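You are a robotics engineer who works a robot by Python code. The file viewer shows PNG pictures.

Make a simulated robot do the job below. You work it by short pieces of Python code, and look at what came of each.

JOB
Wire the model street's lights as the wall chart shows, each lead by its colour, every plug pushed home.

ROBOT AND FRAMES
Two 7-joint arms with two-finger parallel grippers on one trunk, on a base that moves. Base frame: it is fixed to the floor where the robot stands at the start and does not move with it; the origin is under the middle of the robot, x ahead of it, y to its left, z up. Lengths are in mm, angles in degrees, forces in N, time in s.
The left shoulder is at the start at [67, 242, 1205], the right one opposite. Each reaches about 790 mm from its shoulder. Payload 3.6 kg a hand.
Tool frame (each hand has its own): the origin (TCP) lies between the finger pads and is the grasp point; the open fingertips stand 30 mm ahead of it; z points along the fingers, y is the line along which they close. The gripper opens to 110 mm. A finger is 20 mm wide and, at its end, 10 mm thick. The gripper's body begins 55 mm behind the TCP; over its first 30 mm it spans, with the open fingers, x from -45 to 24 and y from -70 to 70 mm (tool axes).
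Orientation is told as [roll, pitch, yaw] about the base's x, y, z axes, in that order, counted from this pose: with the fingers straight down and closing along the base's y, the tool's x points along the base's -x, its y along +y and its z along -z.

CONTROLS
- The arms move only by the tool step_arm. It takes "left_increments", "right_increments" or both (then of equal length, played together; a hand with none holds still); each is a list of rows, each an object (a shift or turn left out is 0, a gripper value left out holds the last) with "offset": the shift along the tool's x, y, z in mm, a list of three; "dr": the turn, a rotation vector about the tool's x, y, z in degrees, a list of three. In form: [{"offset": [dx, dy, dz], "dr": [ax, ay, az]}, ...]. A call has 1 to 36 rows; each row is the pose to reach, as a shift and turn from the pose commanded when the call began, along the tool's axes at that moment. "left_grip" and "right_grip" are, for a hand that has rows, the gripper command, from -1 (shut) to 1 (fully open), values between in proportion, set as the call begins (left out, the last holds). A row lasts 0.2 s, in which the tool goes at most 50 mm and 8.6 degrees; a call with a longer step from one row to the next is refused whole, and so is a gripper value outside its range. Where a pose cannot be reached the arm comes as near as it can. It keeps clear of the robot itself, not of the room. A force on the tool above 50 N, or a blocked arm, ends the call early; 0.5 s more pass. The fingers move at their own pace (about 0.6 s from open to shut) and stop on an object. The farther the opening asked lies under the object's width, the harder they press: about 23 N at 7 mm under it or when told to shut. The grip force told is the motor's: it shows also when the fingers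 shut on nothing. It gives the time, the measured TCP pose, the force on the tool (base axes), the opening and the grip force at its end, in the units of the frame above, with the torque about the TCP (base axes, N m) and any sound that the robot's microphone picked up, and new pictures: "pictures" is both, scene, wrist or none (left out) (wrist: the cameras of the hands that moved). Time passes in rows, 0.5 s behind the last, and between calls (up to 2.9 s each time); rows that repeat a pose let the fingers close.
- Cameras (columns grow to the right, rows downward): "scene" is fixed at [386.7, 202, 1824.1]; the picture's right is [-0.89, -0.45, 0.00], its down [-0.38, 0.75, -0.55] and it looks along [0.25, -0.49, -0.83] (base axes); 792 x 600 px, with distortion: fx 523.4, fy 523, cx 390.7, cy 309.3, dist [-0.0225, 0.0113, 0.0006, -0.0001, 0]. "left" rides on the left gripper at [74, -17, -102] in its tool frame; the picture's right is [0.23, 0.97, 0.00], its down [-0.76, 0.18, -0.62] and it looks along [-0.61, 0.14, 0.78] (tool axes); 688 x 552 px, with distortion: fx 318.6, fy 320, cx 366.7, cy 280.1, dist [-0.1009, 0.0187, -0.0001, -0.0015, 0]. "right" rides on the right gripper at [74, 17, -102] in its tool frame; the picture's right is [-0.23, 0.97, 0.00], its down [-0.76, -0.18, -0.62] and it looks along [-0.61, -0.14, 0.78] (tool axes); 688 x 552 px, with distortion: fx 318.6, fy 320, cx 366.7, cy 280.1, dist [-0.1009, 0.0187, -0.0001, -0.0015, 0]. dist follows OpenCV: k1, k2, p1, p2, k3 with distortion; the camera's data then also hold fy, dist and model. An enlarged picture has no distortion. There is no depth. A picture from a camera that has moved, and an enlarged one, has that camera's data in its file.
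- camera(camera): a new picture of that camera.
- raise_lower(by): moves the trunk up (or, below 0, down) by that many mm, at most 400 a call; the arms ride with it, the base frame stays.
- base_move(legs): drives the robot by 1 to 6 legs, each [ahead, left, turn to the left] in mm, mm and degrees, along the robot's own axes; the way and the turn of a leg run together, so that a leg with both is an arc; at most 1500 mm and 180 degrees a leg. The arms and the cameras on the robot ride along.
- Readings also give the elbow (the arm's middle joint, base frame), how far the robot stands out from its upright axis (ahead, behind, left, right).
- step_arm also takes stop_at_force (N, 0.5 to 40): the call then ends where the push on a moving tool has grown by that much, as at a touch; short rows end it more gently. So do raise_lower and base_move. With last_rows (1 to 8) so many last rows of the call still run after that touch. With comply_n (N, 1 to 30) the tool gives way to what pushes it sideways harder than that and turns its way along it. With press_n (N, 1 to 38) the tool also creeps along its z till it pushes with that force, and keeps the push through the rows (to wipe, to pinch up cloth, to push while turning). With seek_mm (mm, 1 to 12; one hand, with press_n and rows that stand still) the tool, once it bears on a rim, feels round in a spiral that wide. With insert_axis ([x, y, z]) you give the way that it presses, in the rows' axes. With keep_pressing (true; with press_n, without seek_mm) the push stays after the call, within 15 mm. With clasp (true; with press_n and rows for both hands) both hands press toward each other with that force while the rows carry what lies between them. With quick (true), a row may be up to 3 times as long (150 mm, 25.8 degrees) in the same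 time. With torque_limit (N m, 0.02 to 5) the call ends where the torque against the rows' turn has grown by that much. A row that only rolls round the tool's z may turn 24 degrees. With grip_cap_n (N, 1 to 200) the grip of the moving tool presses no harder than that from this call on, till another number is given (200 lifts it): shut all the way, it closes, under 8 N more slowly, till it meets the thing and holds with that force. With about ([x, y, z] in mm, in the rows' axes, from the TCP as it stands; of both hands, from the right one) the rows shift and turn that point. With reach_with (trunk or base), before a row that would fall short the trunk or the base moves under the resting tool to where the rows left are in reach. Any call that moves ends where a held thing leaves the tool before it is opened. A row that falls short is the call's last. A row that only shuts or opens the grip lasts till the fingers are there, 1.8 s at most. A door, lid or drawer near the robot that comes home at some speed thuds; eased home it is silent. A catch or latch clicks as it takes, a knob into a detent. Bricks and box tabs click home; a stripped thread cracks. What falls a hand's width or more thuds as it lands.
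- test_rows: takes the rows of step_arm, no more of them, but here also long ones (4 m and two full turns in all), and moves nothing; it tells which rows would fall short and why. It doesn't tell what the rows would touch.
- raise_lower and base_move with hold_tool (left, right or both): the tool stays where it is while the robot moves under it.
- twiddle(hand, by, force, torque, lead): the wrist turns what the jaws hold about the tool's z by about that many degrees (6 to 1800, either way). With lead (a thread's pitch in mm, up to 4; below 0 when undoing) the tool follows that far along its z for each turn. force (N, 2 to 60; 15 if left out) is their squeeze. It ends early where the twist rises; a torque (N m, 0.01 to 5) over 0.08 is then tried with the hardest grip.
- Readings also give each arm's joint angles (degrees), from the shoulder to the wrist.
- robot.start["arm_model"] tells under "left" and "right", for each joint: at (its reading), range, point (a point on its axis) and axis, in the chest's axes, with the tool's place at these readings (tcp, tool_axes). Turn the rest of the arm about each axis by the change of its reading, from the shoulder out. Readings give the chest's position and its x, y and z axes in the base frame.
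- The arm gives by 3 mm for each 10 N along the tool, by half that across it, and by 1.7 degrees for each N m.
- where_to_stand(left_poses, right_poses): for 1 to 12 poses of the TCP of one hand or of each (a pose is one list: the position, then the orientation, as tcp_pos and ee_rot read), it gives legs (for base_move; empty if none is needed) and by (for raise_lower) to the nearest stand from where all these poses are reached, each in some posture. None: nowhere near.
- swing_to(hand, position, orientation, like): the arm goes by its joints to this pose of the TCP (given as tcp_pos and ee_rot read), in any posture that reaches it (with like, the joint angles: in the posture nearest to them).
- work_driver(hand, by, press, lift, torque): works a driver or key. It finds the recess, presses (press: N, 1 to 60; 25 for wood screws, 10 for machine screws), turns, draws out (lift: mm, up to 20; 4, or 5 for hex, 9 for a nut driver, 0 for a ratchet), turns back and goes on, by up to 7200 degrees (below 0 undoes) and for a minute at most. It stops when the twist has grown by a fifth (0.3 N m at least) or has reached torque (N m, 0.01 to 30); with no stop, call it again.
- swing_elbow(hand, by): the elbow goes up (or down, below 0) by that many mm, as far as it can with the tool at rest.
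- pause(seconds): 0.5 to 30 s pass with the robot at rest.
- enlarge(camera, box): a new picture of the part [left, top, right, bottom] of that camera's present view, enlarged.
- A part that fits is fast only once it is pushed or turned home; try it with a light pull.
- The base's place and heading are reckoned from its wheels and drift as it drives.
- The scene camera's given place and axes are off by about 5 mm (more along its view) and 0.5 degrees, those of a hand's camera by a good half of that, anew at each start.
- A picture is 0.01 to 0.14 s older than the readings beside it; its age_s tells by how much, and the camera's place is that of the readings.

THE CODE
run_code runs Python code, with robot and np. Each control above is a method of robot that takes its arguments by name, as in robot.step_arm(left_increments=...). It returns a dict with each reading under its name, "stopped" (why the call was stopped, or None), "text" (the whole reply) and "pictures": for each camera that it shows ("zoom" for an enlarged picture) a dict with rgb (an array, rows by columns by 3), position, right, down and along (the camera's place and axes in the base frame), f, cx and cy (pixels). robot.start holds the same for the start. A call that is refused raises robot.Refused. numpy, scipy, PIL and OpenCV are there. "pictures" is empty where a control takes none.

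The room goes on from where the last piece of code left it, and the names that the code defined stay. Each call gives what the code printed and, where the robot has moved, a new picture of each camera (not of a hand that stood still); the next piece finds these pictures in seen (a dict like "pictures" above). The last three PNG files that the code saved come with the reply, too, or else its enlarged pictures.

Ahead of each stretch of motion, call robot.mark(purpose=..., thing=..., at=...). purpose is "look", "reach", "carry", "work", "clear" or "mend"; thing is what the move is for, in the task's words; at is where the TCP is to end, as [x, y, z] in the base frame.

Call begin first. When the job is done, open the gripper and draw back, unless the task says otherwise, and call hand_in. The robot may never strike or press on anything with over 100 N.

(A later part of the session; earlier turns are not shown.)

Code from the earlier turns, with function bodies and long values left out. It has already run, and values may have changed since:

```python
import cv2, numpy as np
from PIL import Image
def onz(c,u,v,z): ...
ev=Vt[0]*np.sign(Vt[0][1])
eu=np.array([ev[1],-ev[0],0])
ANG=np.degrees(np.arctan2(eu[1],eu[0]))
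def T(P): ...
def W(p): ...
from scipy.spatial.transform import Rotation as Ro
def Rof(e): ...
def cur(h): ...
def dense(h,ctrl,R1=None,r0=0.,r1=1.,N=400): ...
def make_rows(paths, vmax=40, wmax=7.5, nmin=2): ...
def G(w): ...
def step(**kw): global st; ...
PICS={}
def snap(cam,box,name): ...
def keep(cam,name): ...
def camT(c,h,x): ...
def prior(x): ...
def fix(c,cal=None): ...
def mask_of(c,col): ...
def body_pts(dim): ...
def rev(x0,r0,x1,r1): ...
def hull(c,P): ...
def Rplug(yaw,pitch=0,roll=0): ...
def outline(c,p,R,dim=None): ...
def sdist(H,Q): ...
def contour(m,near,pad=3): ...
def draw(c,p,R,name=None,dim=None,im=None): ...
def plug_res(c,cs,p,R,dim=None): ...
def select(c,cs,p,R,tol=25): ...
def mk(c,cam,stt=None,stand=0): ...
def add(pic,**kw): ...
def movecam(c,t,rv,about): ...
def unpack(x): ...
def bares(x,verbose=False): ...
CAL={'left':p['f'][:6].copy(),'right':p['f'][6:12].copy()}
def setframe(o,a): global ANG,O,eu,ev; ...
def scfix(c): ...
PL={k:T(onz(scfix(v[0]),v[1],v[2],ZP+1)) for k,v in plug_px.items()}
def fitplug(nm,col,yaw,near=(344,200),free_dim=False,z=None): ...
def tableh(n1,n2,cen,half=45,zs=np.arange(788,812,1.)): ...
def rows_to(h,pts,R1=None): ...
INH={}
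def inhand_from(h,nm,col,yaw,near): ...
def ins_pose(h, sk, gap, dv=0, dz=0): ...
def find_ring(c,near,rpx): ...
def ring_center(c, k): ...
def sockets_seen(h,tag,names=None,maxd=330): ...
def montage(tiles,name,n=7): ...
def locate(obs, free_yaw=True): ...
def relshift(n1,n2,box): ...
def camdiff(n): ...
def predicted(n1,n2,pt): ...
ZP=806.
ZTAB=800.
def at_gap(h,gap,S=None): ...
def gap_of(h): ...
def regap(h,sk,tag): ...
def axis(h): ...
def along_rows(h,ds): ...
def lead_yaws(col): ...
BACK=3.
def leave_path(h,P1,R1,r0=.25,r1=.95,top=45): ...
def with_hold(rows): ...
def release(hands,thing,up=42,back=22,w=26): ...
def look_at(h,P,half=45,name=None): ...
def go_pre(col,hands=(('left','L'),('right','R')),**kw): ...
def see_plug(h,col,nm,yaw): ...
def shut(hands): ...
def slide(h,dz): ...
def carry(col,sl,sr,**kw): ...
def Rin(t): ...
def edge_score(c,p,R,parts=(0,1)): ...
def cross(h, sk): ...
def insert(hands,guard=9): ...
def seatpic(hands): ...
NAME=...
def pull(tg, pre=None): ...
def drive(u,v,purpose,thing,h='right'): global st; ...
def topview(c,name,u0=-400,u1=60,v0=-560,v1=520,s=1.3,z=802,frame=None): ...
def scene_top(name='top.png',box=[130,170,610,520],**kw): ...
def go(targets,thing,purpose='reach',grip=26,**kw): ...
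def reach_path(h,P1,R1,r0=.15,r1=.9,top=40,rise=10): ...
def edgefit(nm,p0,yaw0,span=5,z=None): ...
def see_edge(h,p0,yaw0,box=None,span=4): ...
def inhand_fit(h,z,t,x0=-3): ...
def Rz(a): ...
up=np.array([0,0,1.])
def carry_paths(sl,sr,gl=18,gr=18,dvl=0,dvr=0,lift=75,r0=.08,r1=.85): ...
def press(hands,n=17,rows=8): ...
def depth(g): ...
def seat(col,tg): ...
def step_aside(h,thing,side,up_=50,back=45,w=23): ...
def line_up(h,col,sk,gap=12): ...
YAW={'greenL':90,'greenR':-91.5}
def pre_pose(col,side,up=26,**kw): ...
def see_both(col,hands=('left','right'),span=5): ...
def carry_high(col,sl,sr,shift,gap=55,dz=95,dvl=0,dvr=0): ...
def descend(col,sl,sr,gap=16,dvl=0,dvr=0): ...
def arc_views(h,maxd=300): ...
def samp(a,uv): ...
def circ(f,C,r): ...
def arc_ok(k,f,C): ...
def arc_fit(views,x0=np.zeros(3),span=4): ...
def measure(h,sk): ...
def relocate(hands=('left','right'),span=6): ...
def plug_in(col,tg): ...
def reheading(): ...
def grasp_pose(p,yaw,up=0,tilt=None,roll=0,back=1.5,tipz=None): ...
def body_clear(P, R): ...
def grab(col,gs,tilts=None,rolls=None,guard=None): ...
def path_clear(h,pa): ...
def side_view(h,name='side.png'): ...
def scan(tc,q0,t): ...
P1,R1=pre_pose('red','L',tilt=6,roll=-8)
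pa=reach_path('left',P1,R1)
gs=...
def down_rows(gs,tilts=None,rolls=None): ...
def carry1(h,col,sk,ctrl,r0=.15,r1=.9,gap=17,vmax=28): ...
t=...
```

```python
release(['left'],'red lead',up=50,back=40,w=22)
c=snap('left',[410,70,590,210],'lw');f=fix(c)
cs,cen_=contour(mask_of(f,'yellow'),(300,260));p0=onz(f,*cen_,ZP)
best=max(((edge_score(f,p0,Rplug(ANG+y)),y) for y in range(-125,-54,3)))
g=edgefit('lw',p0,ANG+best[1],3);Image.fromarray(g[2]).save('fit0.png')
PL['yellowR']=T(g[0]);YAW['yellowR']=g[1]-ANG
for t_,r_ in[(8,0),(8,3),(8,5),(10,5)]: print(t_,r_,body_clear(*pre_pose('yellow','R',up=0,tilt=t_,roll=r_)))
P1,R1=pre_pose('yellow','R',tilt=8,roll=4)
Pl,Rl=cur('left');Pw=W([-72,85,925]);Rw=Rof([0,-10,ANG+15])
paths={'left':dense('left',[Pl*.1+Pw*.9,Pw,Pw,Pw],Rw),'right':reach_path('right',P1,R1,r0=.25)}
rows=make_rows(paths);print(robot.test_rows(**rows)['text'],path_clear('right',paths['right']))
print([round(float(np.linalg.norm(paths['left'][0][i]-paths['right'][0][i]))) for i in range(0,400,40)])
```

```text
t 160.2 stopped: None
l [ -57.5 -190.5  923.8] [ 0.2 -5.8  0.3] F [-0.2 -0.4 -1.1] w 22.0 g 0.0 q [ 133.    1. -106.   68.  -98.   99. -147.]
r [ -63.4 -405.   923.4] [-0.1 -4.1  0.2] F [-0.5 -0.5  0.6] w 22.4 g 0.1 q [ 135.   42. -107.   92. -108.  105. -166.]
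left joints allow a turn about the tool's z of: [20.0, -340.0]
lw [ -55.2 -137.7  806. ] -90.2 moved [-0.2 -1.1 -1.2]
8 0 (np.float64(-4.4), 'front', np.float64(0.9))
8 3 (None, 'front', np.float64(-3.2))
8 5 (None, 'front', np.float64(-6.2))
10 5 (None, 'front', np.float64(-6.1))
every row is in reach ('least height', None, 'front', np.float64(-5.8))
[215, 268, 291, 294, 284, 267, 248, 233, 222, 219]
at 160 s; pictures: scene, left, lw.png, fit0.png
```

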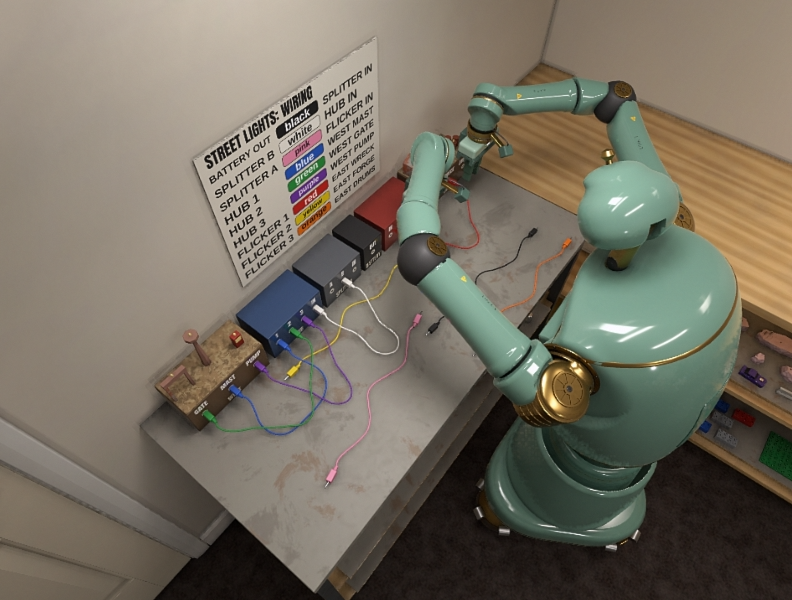

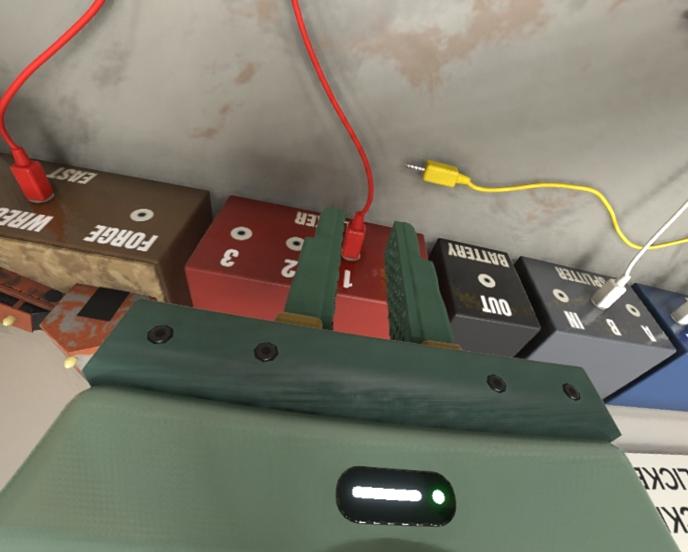

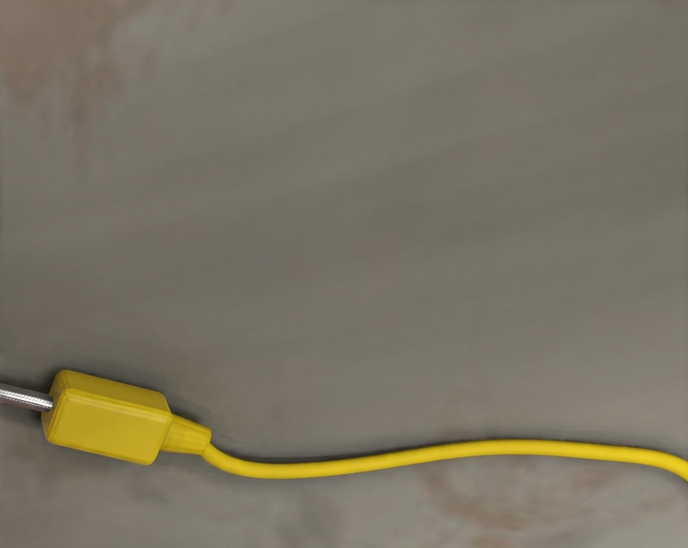

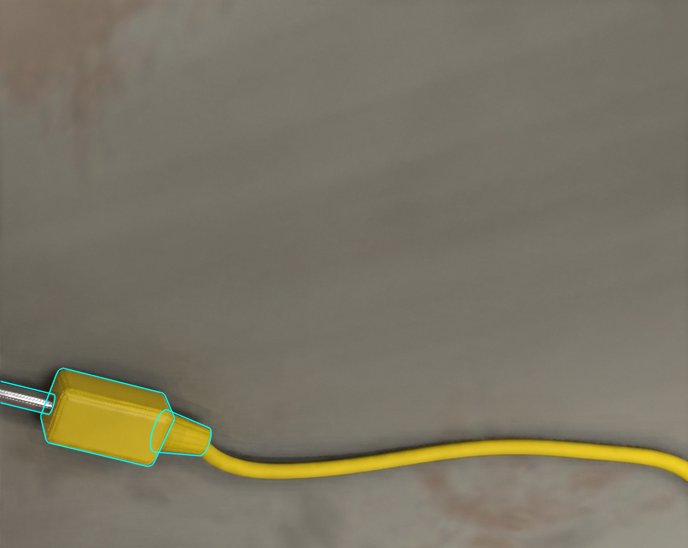

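```python
robot.mark(purpose='reach',thing='yellow lead',at=[float(x) for x in P1])
step(**rows,right_grip=G(23))
gs=see_both('yellow',('right',))
print(body_clear(*grasp_pose(gs['right'][0],gs['right'][1],back=BACK,tilt=8,roll=4)))
```

```text
t 164.5 stopped: None
l [-72.   84.1 925.3] [ -0.1 -10.   15. ] F [ 0.1 -0.4 -0.3] w 22.0 g 0.2 q [ 142.   44. -115.   99. -107.   97. -145.]
r [ -59.2 -126.5  859.9] [  3.8  -7.9 -90.8] F [ 0.8  0.2 -0.7] w 22.4 g 0.1 q [ 121.   -6. -101.   60. -117.  111.  -61.]
left joints allow a turn about the tool's z of: [30.0, -340.0] | right joints allow a turn about the tool's z of: [250.0, -110.0]
rp [ -56.2 -139.4  806. ] -89.7 moved [-1.4 -1.4  0.4]
(None, 'front', np.float64(-6.0))
at 164 s; pictures: scene, right, left, fit.png
```

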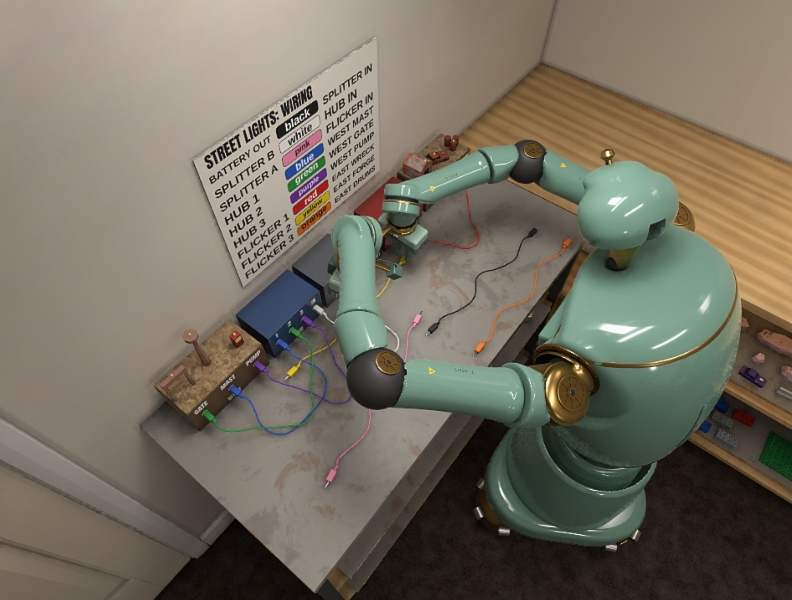

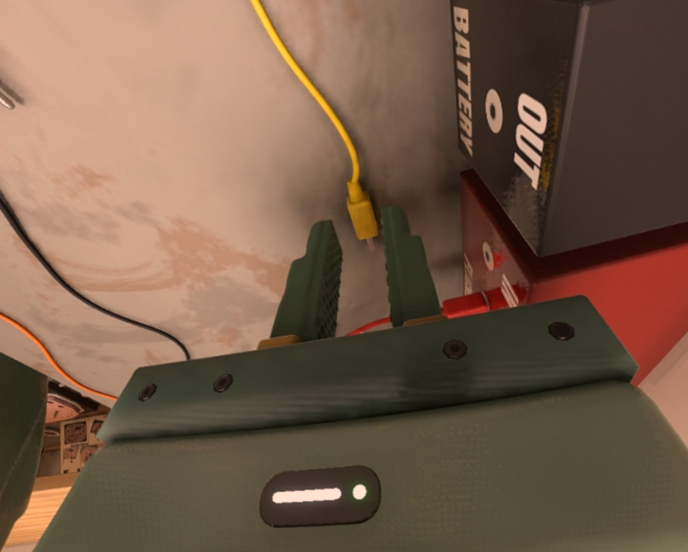

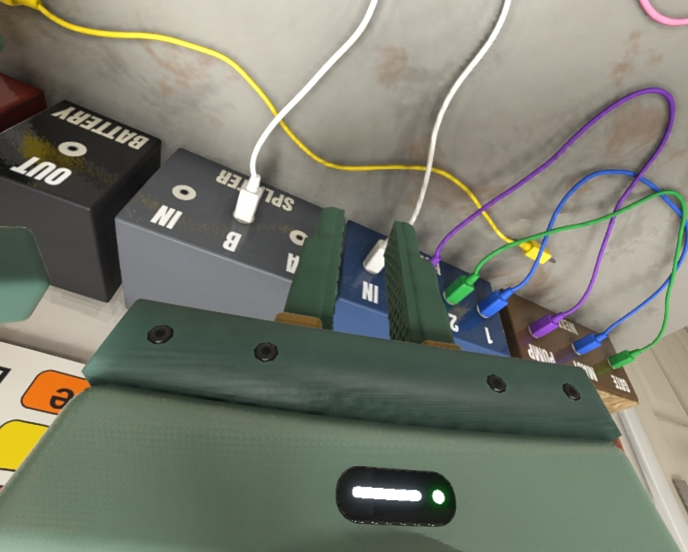

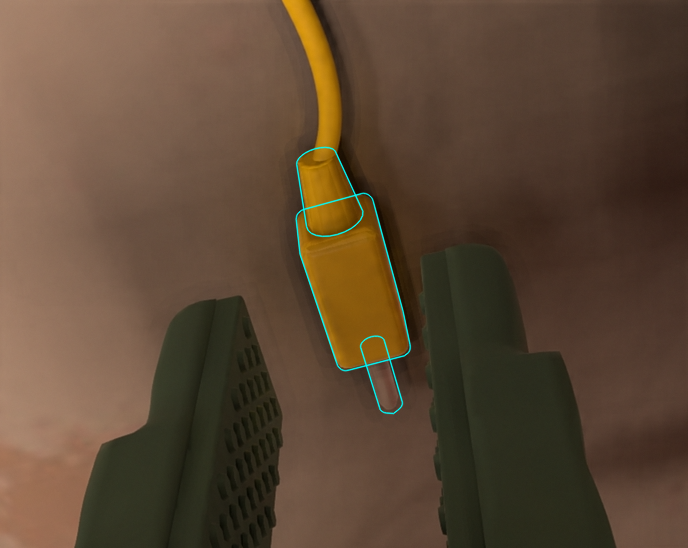

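```python
if grab('yellow',gs,{'right':8},{'right':4},guard=4):
    print(scan(camT(PICS['rh'],'right',CAL['right']),*INH['right']))
    P0,R_=cur('right');P1,R1=ins_pose('right','FORGE',22,dv=-52,dz=27)
    pa=dense('right',[P0+up*80,P0+up*95-eu*4,P0+up*70-ev*60-eu*6,P1+ev*40-eu*14,P1],R1,.55,1.)
    for i in range(0,400,40):
        R=R_@Ro.from_rotvec(np.radians(pa[1][i])).as_matrix();print(T(pa[0][i]+R@INH['right'][0]),end=' ')
    rows=make_rows({'right':pa},vmax=22);t=robot.test_rows(**rows)['text'];print(len(rows['right_increments']),t,path_clear('right',pa))
    if 'every row is in reach' in t:
        robot.mark(purpose='carry',thing='yellow plug to EAST FORGE',at=[float(x) for x in P1]);step(**rows)
        keep('left','tmp');Image.fromarray(PICS['tmp']['rgb']).save('left.png')
```

```text
t 166.1 stopped: None
l [-71.4  85.9 926.4] [ -0.1 -10.   15. ] F [ 0.2 -0.6 -0.7] w 22.0 g 0.0 q [ 142.   44. -115.   99. -107.   97. -145.]
r [ -58.3 -131.1  832.7] [  4.1  -8.3 -90.1] F [-0.2 -0.3 -0.3] w 22.4 g 0.0 q [ 118.   -5. -101.   62. -120.  109.  -59.]
right joints allow a turn about the tool's z of: [250.0, -110.0]
t 166.7 stopped: None
l [-71.4  85.9 926.4] [ -0.1 -10.   15. ] F [-0.6 -0.1  1. ] w 22.0 g 0.0 q [ 142.   44. -115.   99. -107.   97. -145.]
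r [ -58.7 -131.3  833.1] [  4.5  -7.9 -90.2] F [-0.   0.1  0.4] w 11.1 g 22.7 q [ 118.   -4. -100.   63. -120.  109.  -59.]
right joints allow a turn about the tool's z of: [250.0, -110.0]
  in hand right [-2.8  0.  27.5] 7.9
[(np.float64(25.0), np.float64(-2.8), 0.2731), (np.float64(26.0), np.float64(-3.3), 0.2771), (np.float64(27.0), np.float64(-3.5), 0.305), (np.float64(28.0), np.float64(-3.6), 0.317), (np.float64(29.0), np.float64(-4.0), 0.2986), (np.float64(30.0), np.float64(-4.6), 0.2639), (np.float64(31.0), np.float64(-5.3), 0.2267), (np.float64(32.0), np.float64(-6.2), 0.2131), (np.float64(33.0), np.float64(-7.0), 0.2083), (np.float64(34.0), np.float64(-7.5), 0.2049)]
[ -56.6 -137.8  806.3] [ -56.9 -138.4  840.2] [ -57.8 -142.4  862.7] [ -58.9 -152.6  875.8] [ -60.2 -171.   881.8] [ -61.4 -198.5  882.7] [ -61.7 -234.5  880.7] [ -60.2 -276.2  877.5] [ -57.9 -319.6  874.5] [ -54.6 -358.9  872.6] 20 every row is in reach ('least height', None, 'front', np.float64(-7.1))
t 171.2 stopped: None
l [-71.5  85.8 926.4] [  0. -10.  15.] F [-0.6 -0.4  0.2] w 22.0 g 0.0 q [ 142.   44. -115.   99. -107.   97. -145.]
r [ -54.  -386.6  901.2] [ 0.  -7.8  0.1] F [-0.3  0.3 -0.2] w 11.0 g 23.2 q [ 132.   41. -108.   94. -110.   98. -159.]
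right joints allow a turn about the tool's z of: [360.0, -10.0]
at 171 s; pictures: scene, right, held.png, left.png
```

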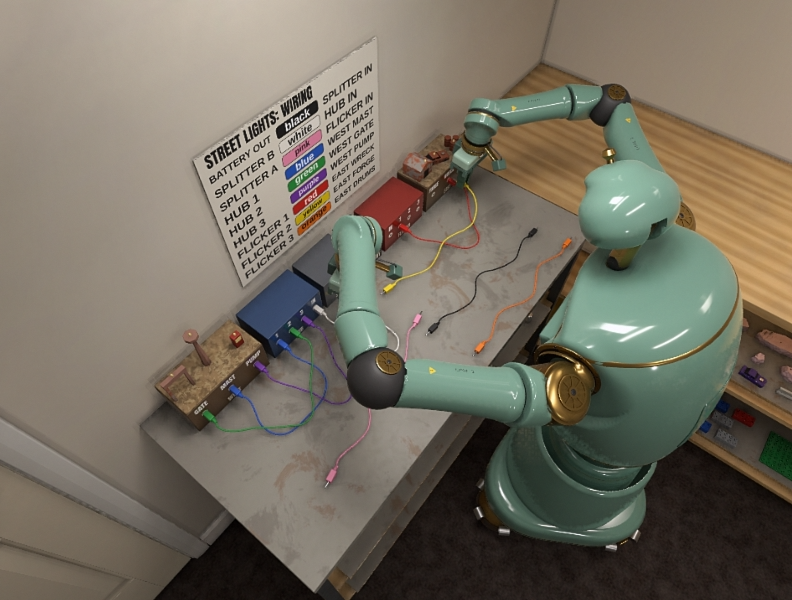

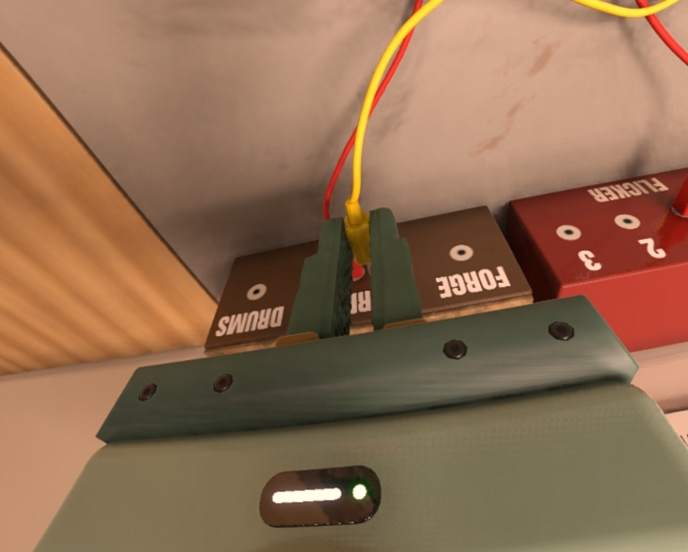

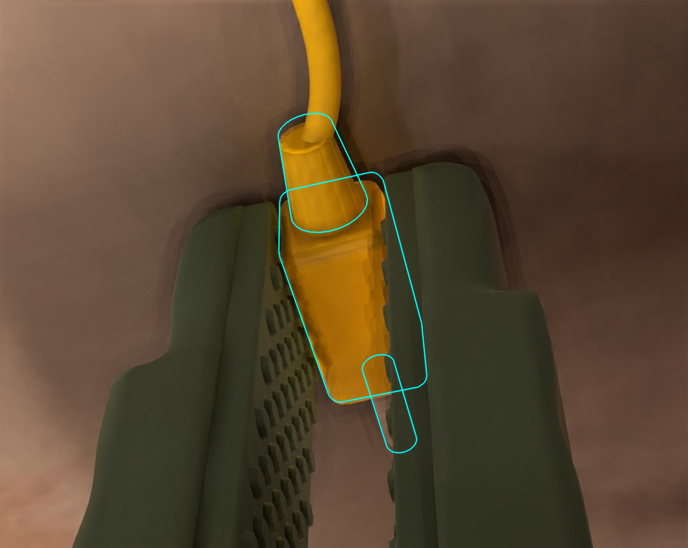

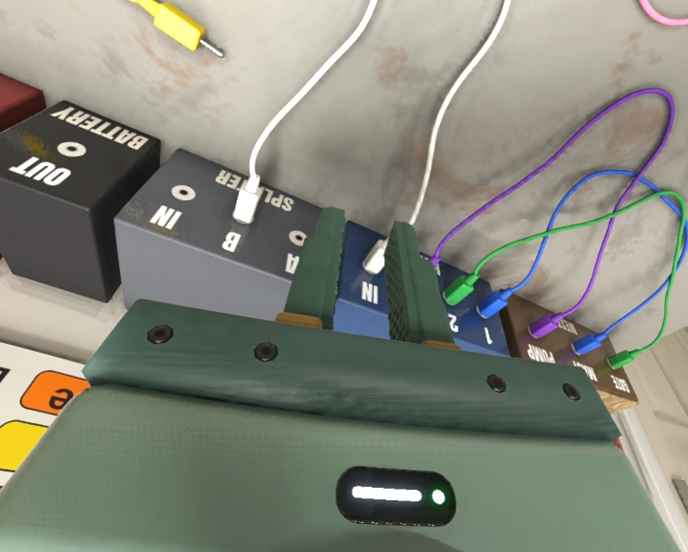

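```python
print(body_clear(*ins_pose('right','FORGE',-16)))
if carry1('right','yellow','FORGE',lambda P0,R0_,P1:[P1+up*27-eu*5],r0=0,r1=1,gap=15):
    measure('right','FORGE');side_view('right')
```

```text
(np.float64(48.1), 'front', np.float64(18.3))
4 every row is in reach ('least height', None, 'front', np.float64(-13.2))
t 172.5 stopped: None
l [-71.4  85.5 926.4] [  0. -10.  15.] F [0.7 1.3 0.3] w 22.0 g 0.0 q [ 142.   44. -115.   99. -107.   97. -145.]
r [ -49.9 -334.2  869.2] [ 0.  -7.7 -0. ] F [ 0.3 -0.7  0. ] w 11.0 g 23.2 q [ 127.   34. -106.   93. -111.   94. -151.]
right joints allow a turn about the tool's z of: [350.0, -20.0]
  arcs {'F1': 20, 'F2': 72, 'F3': 72, 'WRECK': 23, 'DRUMS': 51} shift [0.93, 1.28, -0.84] +- [0.05, 0.03, 0.06] median mm 0.103
  gap right FORGE [16.9 -1.4 -1.9]
at 172 s; pictures: scene, right, side.png
```

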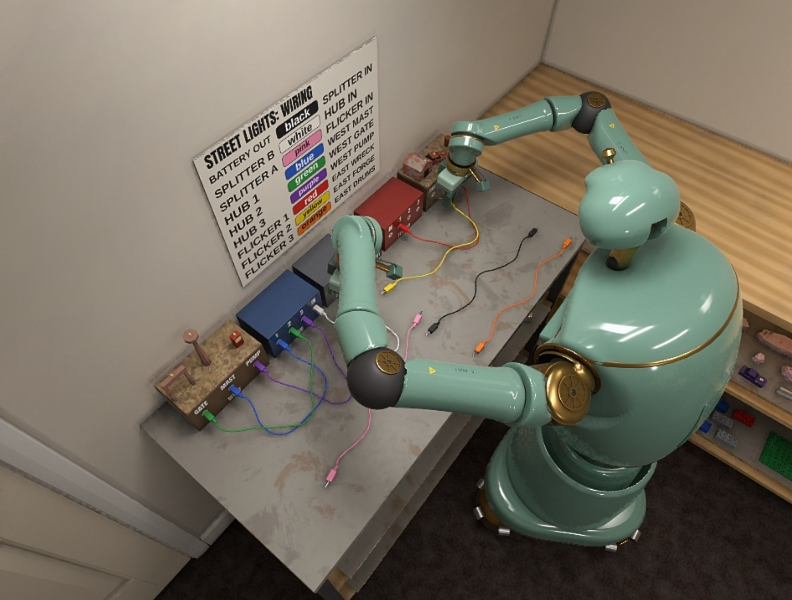

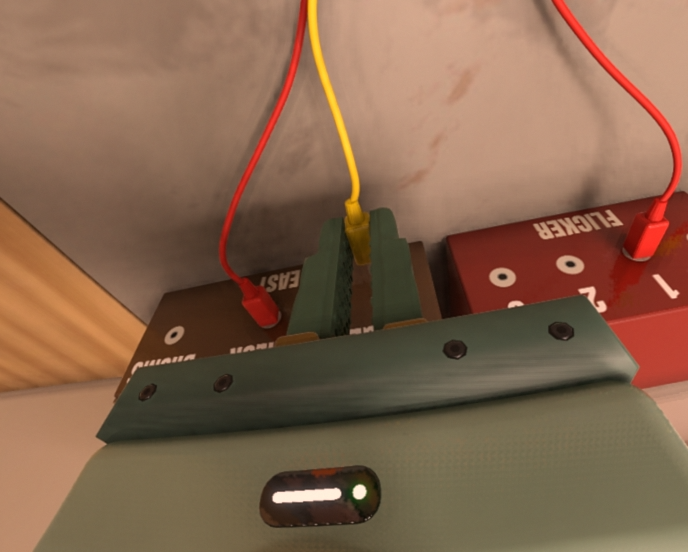

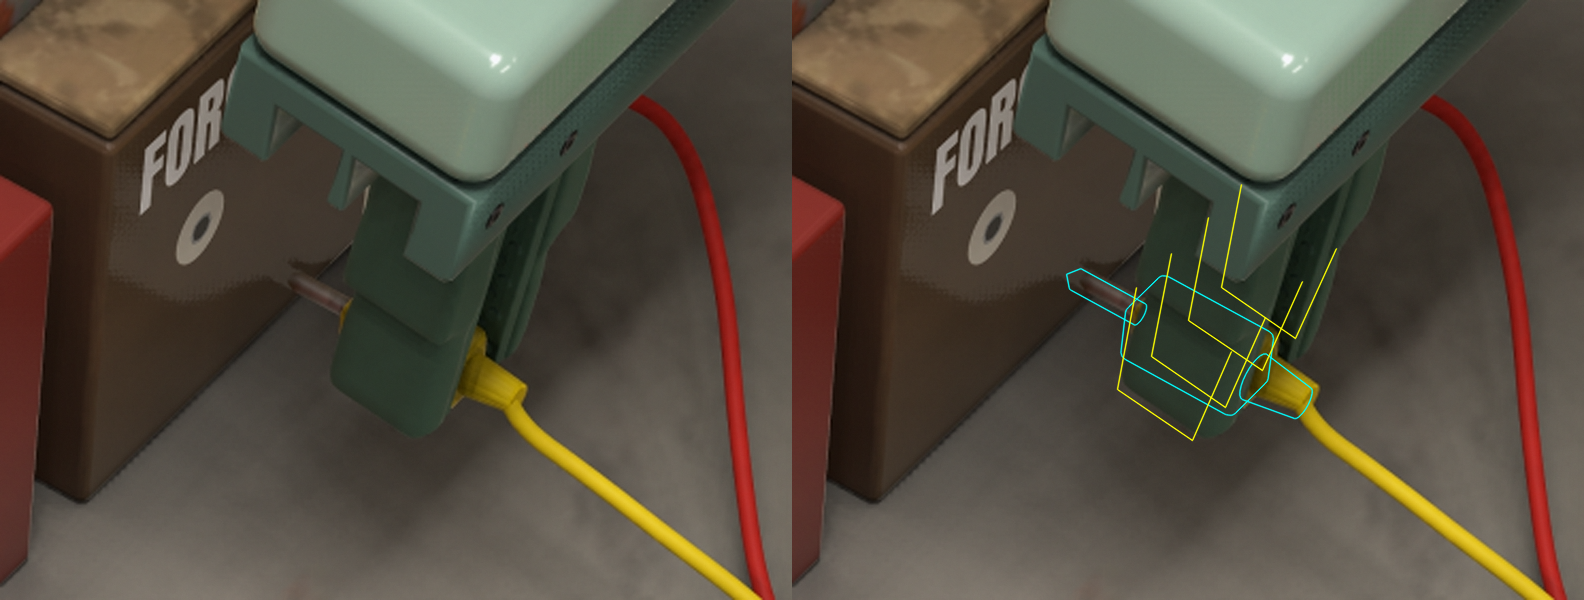

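```python
slide('right',0.3)
print(seat('yellow',{'right':'FORGE'}))
c=snap('left',[90,0,270,140],'lw');f=fix(c)
cs,cen_=contour(mask_of(f,'yellow'),(340,100));p0=onz(f,*cen_,ZP)
best=max(((edge_score(f,p0,Rplug(ANG+y)),y) for y in range(40,130,3)))
g=edgefit('lw',p0,ANG+best[1],3);Image.fromarray(g[2]).save('fit0.png')
PL['yellowL']=T(g[0]);YAW['yellowL']=g[1]-ANG
```

```text
t 174.6 stopped: None
l [-71.9  85.5 925.2] [  0. -10.  15.] F [ 0.6  0.6 -0.3] w 22.0 g 0.0 q [ 142.   44. -115.   99. -107.   97. -145.]
r [ -22.8 -333.2  871.1] [-0.3 -7.6 -0.1] F [-8.7 -0.7 -0.2] w 11.0 g 22.7 q [ 127.   30. -107.   84. -109.   95. -156.]
right joints allow a turn about the tool's z of: [350.0, -10.0]
  by readings {'right': array([-10.4,  -0.6,  -0.4])}
t 176.4 stopped: None
l [-72.7  85.3 925.8] [ -0.1 -10.1  15. ] F [-0.1  0.1  0.2] w 22.0 g 0.1 q [ 142.   44. -115.   99. -107.   97. -145.]
r [ -17.9 -331.9  873.2] [-0.4 -7.3 -0.1] F [-15.4  -2.7   1.2] w 11.0 g 23.1 q [ 126.   29. -107.   82. -109.   95. -158.]
right joints allow a turn about the tool's z of: [350.0, -10.0] | heard: snap
  arcs {'F1': 26, 'F2': 67, 'F3': 72, 'WRECK': 20, 'DRUMS': 51} shift [0.67, 1.69, 1.29] +- [0.04, 0.03, 0.06] median mm 0.09
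  gap right FORGE [-15.4   0.2  -0.6]
depth {'right': np.float64(-14.9)}
t 178.5 stopped: stopped in row 7 (right hand): the force on the tool changed by as much as was asked; the commanded pose now lies on the row's line, as far along as the tool got
l [-71.4  86.7 925. ] [  0. -10.  15.] F [ 0.7 -0.  -0.3] w 22.0 g 0.0 q [ 142.   44. -115.   99. -107.   97. -145.]
r [ -18.5 -334.6  871.3] [-0.3 -8.5 -0. ] F [ 2.3 -1.   0.1] w 11.0 g 23.1 q [ 126.   30. -107.   84. -110.   94. -156.]
right joints allow a turn about the tool's z of: [350.0, -10.0] | stopped in row 7 (right hand): the force on the tool changed by as much as was asked; the commanded pose now lies on the row's line, as far along as the tool got
  arcs {'F1': 30, 'F2': 71, 'F3': 72, 'WRECK': 28, 'DRUMS': 62} shift [0.7, -0.83, 0.06] +- [0.03, 0.03, 0.05] median mm 0.084
  gap right FORGE [-15.4   0.1  -0.5]
after pull {'right': np.float64(-15.0)}
True
lw [-81.4 -41.1 806. ] 75.4 moved [0.5 1.6 2.4]
at 178 s; pictures: scene, right, seat.png, lw.png, fit0.png
```

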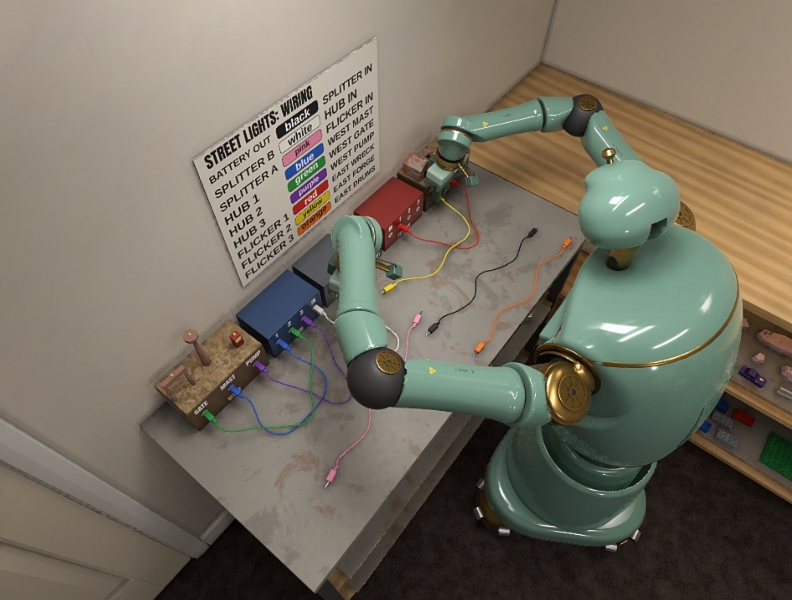

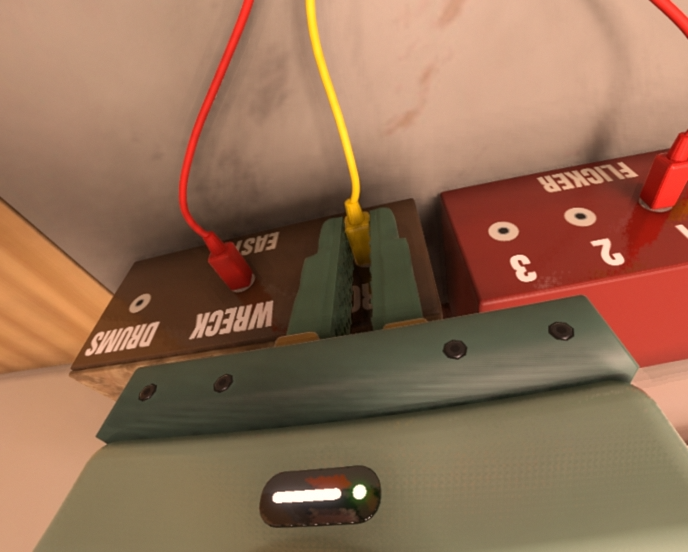

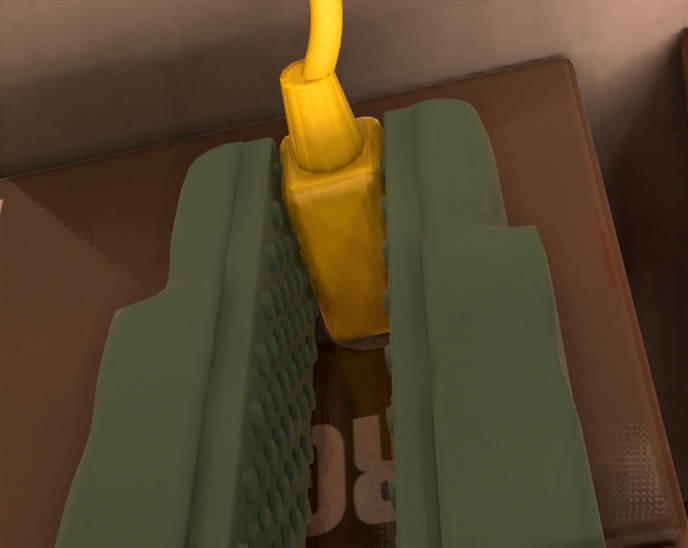

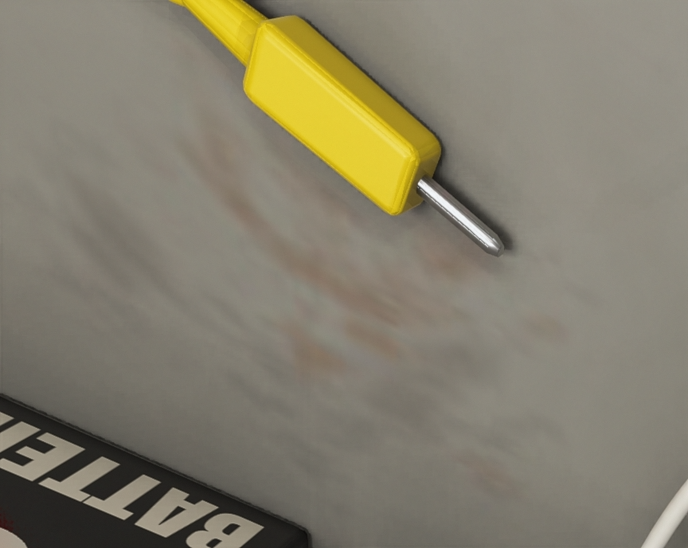

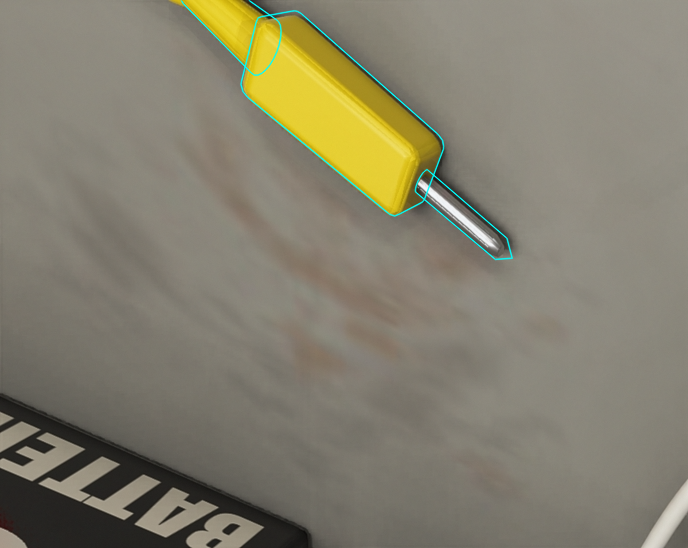

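```python
step_aside('right','yellow lead',-55,back=55,w=24)
P1,R1=pre_pose('yellow','L',tilt=12);print(body_clear(*pre_pose('yellow','L',up=0,tilt=12)))
if go({'left':(P1,R1)},'yellow lead, left plug',grip=24):
    gs=see_both('yellow',('left',))
```

```text
t 180.7 stopped: None
l [-71.6  86.7 925. ] [ -0.1 -10.   15. ] F [-0.7  0.2 -0.3] w 22.0 g 0.0 q [ 142.   44. -115.   99. -107.   97. -145.]
r [ -73.4 -388.3  920.5] [-0.2 -7.9 -0. ] F [0.4 0.1 0.7] w 24.1 g 0.1 q [ 136.   43. -107.   99. -109.  100. -158.]
right joints allow a turn about the tool's z of: [360.0, -10.0]
(None, 'front', np.float64(-26.6))
11 every row is in reach
t 183.3 stopped: None
l [-85.7 -55.6 857.5] [ -0.1 -12.2  75.3] F [-0.  -0.8  0.5] w 23.5 g 0.1 q [ 129.   19. -110.   91. -112.  104.  -70.]
r [ -73.2 -387.8  920.5] [-0.2 -7.9 -0. ] F [-0.1  0.3  0.7] w 24.1 g 0.0 q [ 136.   43. -107.   99. -109.  100. -158.]
left joints allow a turn about the tool's z of: [100.0, -270.0]
lp [-80.7 -41.5 806. ] 74.9 moved [ 0.6 -0.5 -0.4]
at 183 s; pictures: scene, right, left, fit.png
```

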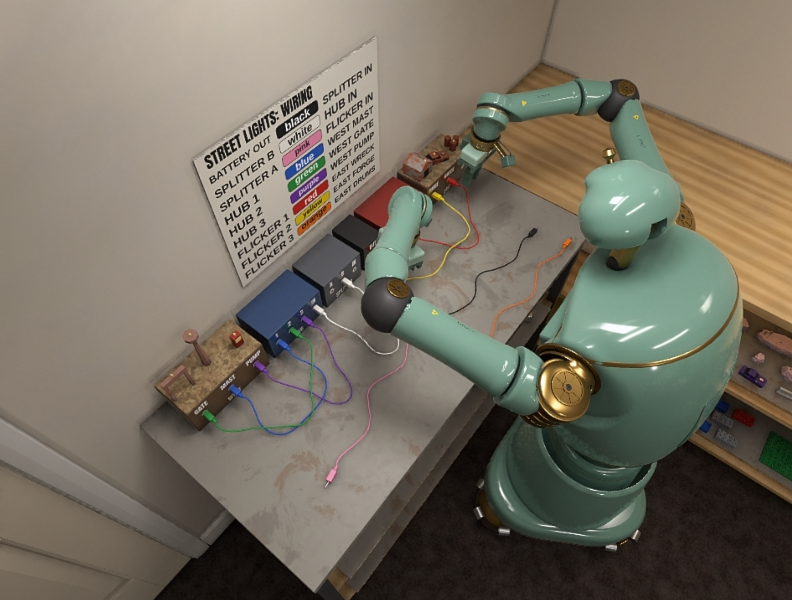

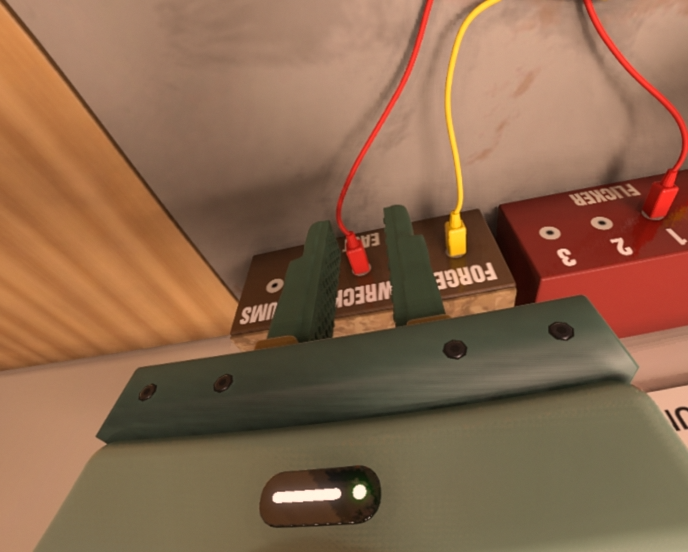

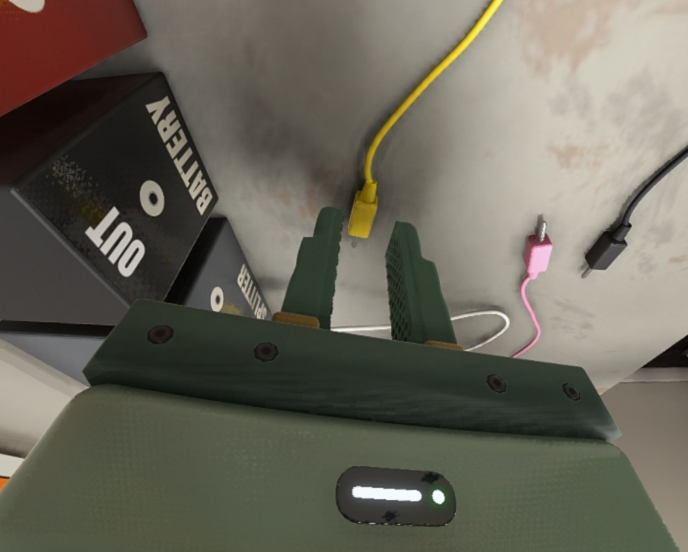

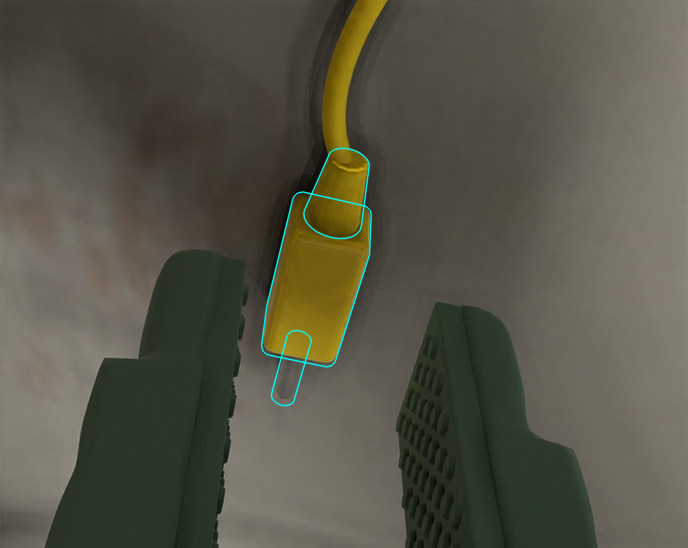

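```python
if grab('yellow',gs,{'left':12}):
    print(scan(camT(PICS['lh'],'left',CAL['left']),*INH['left']))
    if carry1('left','yellow','F2',lambda P0,R0_,P1:[P0+up*90,P0*.4+P1*.6+up*75,P1+up*60-eu*8-ev*6,P1+up*28-eu*6],r0=.1,r1=.8):
        g,t=measure('left','F2');montage(t,'rings.png',5)
        print(robot.test_rows(left_increments=rows_to('left',[at_gap('left',g)[0] for g in(10,0,-10,-22)],at_gap('left',0)[1]))['text'])
```

```text
t 184.8 stopped: None
l [-82.  -49.8 833.1] [  0.4 -11.8  74.8] F [-0.4  0.2  0.2] w 23.5 g 0.1 q [ 126.   20. -111.   91. -113.  102.  -70.]
r [ -73.3 -388.1  920.6] [-0.2 -7.9 -0. ] F [0.6 0.5 0.6] w 24.1 g 0.2 q [ 136.   43. -107.   99. -109.  100. -158.]
left joints allow a turn about the tool's z of: [100.0, -270.0]
t 185.7 stopped: None
l [-81.9 -49.7 833.6] [  0.4 -11.7  74.8] F [ 0.6  0.6 -0.4] w 11.1 g 22.7 q [ 126.   20. -111.   91. -113.  102.  -70.]
r [ -73.3 -388.1  920.6] [-0.2 -7.9 -0. ] F [-0.6 -0.9  0.3] w 24.1 g 0.1 q [ 136.   43. -107.   99. -109.  100. -158.]
left joints allow a turn about the tool's z of: [100.0, -270.0]
  in hand left [-3.   0.  28.2] 11.7
[(np.float64(25.0), np.float64(-2.1), 0.2471), (np.float64(26.0), np.float64(-2.6), 0.2567), (np.float64(27.0), np.float64(-3.1), 0.2686), (np.float64(28.0), np.float64(-3.6), 0.2818), (np.float64(29.0), np.float64(-4.0), 0.3084), (np.float64(30.0), np.float64(-4.5), 0.2925), (np.float64(31.0), np.float64(-5.0), 0.2624), (np.float64(32.0), np.float64(-5.7), 0.2391), (np.float64(33.0), np.float64(-6.4), 0.2264), (np.float64(34.0), np.float64(-7.1), 0.2167)]
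15 every row is in reach ('least height', None, 'front', np.float64(-19.8))
t 189.1 stopped: None
l [ -52.7 -229.1  871. ] [  0.1 -11.6  -0. ] F [-0.3  0.2 -0.1] w 11.1 g 23.1 q [ 127.   -4. -107.   67. -105.   91. -138.]
r [ -73.2 -388.2  920.6] [-0.2 -7.9 -0. ] F [ 0.6 -0.2  0.6] w 24.1 g 0.0 q [ 136.   43. -107.   99. -109.  100. -158.]
left joints allow a turn about the tool's z of: [30.0, -330.0]
  arcs {'SIN': 70, 'BAT': 71, 'FIN': 56, 'F2': 28, 'F3': 72, 'FORGE': 25, 'WRECK': 31} shift [0.85, -0.19, -0.15] +- [0.04, 0.04, 0.04] median mm 0.11
  gap left F2 [17.4 -0.4 -0.9]
every row is in reach
at 189 s; pictures: scene, left, held.png, rings.png
```

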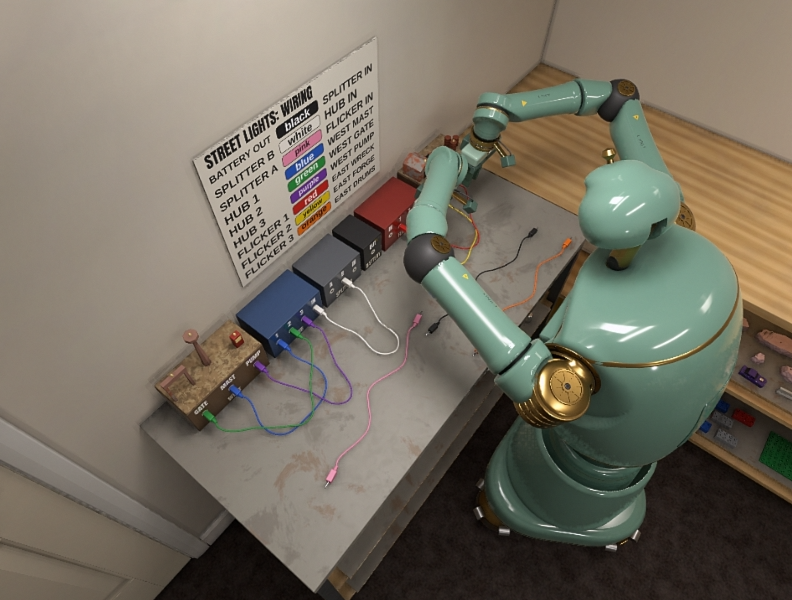

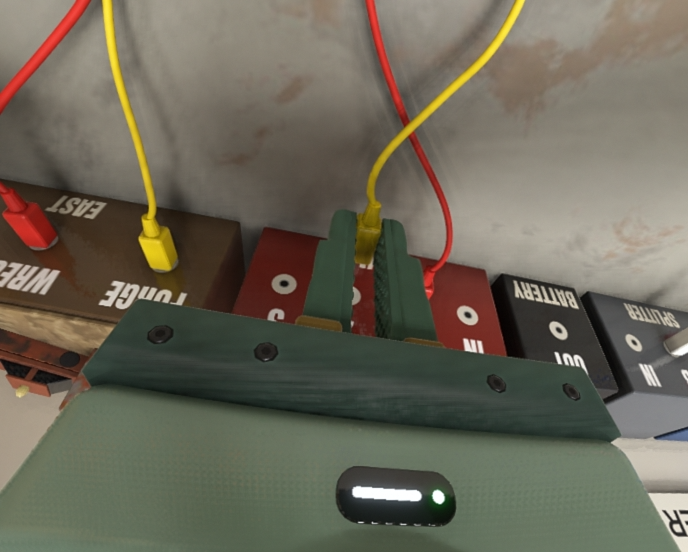

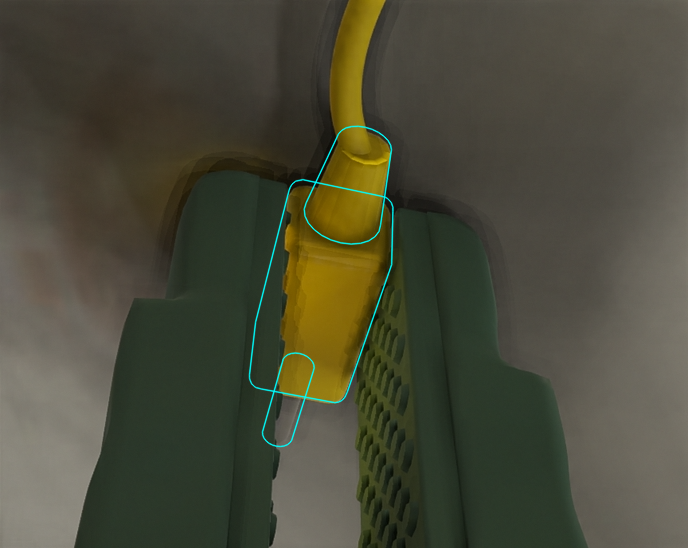

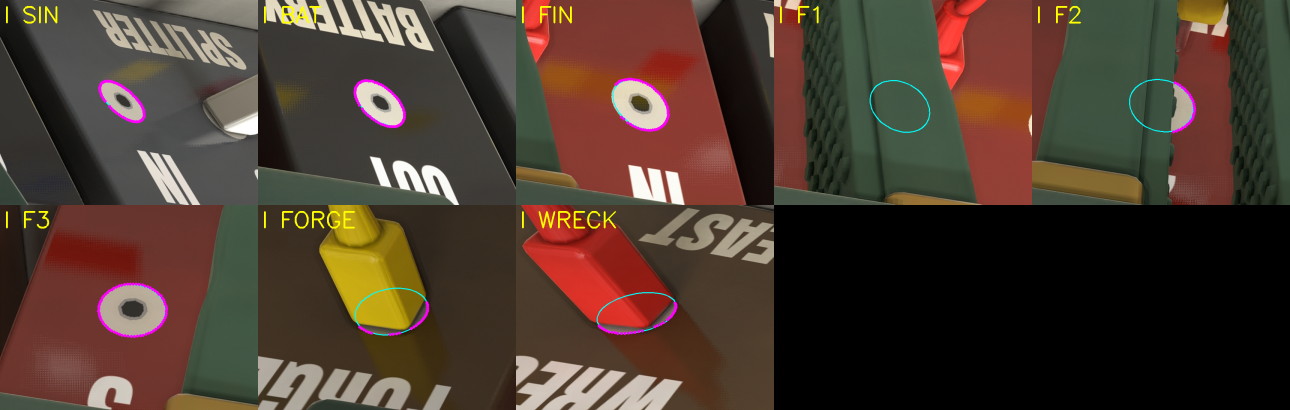

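```python
ok=seat('yellow',{'left':'F2'});print(ok)
if ok:
    release(['left'],'yellow lead',up=50,back=50,w=23)
    scene_top();
```

```text
t 191.4 stopped: None
l [ -26.7 -227.4  871.4] [  0.1 -11.8   0.2] F [-5.7  1.7 -1.7] w 11.1 g 22.9 q [ 125.   -7. -108.   58. -104.   92. -144.]
r [ -73.6 -387.9  920.9] [-0.2 -7.9 -0. ] F [-0.7 -0.4 -0.3] w 24.1 g 0.1 q [ 136.   43. -107.   99. -109.  100. -158.]
left joints allow a turn about the tool's z of: [20.0, -330.0]
  by readings {'left': array([-8.7,  1.3, -0.4])}
t 193.3 stopped: None
l [ -19.9 -227.2  872.5] [  0.1 -10.9   0.1] F [-17.3   4.3  -2.9] w 11.1 g 23.1 q [ 125.   -9. -108.   53. -103.   93. -148.]
r [ -75.4 -387.8  923. ] [-0.2 -8.  -0. ] F [ 0.3 -0.  -0.5] w 24.1 g 0.0 q [ 136.   43. -107.   99. -109.  100. -158.]
left joints allow a turn about the tool's z of: [20.0, -330.0] | heard: snap
  arcs {'SIN': 72, 'BAT': 71, 'FIN': 55, 'F1': 10, 'F3': 61} shift [0.95, 0.95, 0.34] +- [0.04, 0.05, 0.05] median mm 0.121
  gap left F2 [-15.    0.3  -0.3]
depth {'left': np.float64(-14.7)}
t 195.4 stopped: stopped in row 7 (left hand): the force on the tool changed by as much as was asked; the commanded pose now lies on the row's line, as far along as the tool got
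l [ -21.  -228.8  872.1] [  0.1 -12.1   0.2] F [ 3.4 -0.3 -0.5] w 11.1 g 22.9 q [ 125.   -8. -108.   56. -104.   92. -145.]
r [ -73.7 -387.6  922.6] [-0.2 -7.8 -0. ] F [1.1 0.7 0.2] w 24.1 g 0.1 q [ 136.   43. -107.   99. -109.  100. -158.]
left joints allow a turn about the tool's z of: [20.0, -330.0] | stopped in row 7 (left hand): the force on the tool changed by as much as was asked; the commanded pose now lies on the row's line, as far along as the tool got
  arcs {'SIN': 72, 'BAT': 72, 'FIN': 54, 'F1': 12, 'F3': 72, 'FORGE': 24} shift [-0.27, -0.58, 1.08] +- [0.03, 0.04, 0.04] median mm 0.094
  gap left F2 [-15.7   0.3  -0.7]
after pull {'left': np.float64(-15.1)}
True
t 197.2 stopped: None
l [ -70.8 -226.5  922.7] [  0.  -12.1   0.1] F [0.2 0.8 0.4] w 23.1 g 0.1 q [ 133.   -3. -105.   71. -103.   95. -138.]
r [ -74.  -387.5  922.8] [-0.2 -7.9 -0. ] F [0.2 0.5 0.2] w 24.1 g 0.0 q [ 136.   43. -107.   99. -109.  100. -158.]
left joints allow a turn about the tool's z of: [30.0, -330.0]
at 197 s; pictures: scene, left, seat.png, top.png
```

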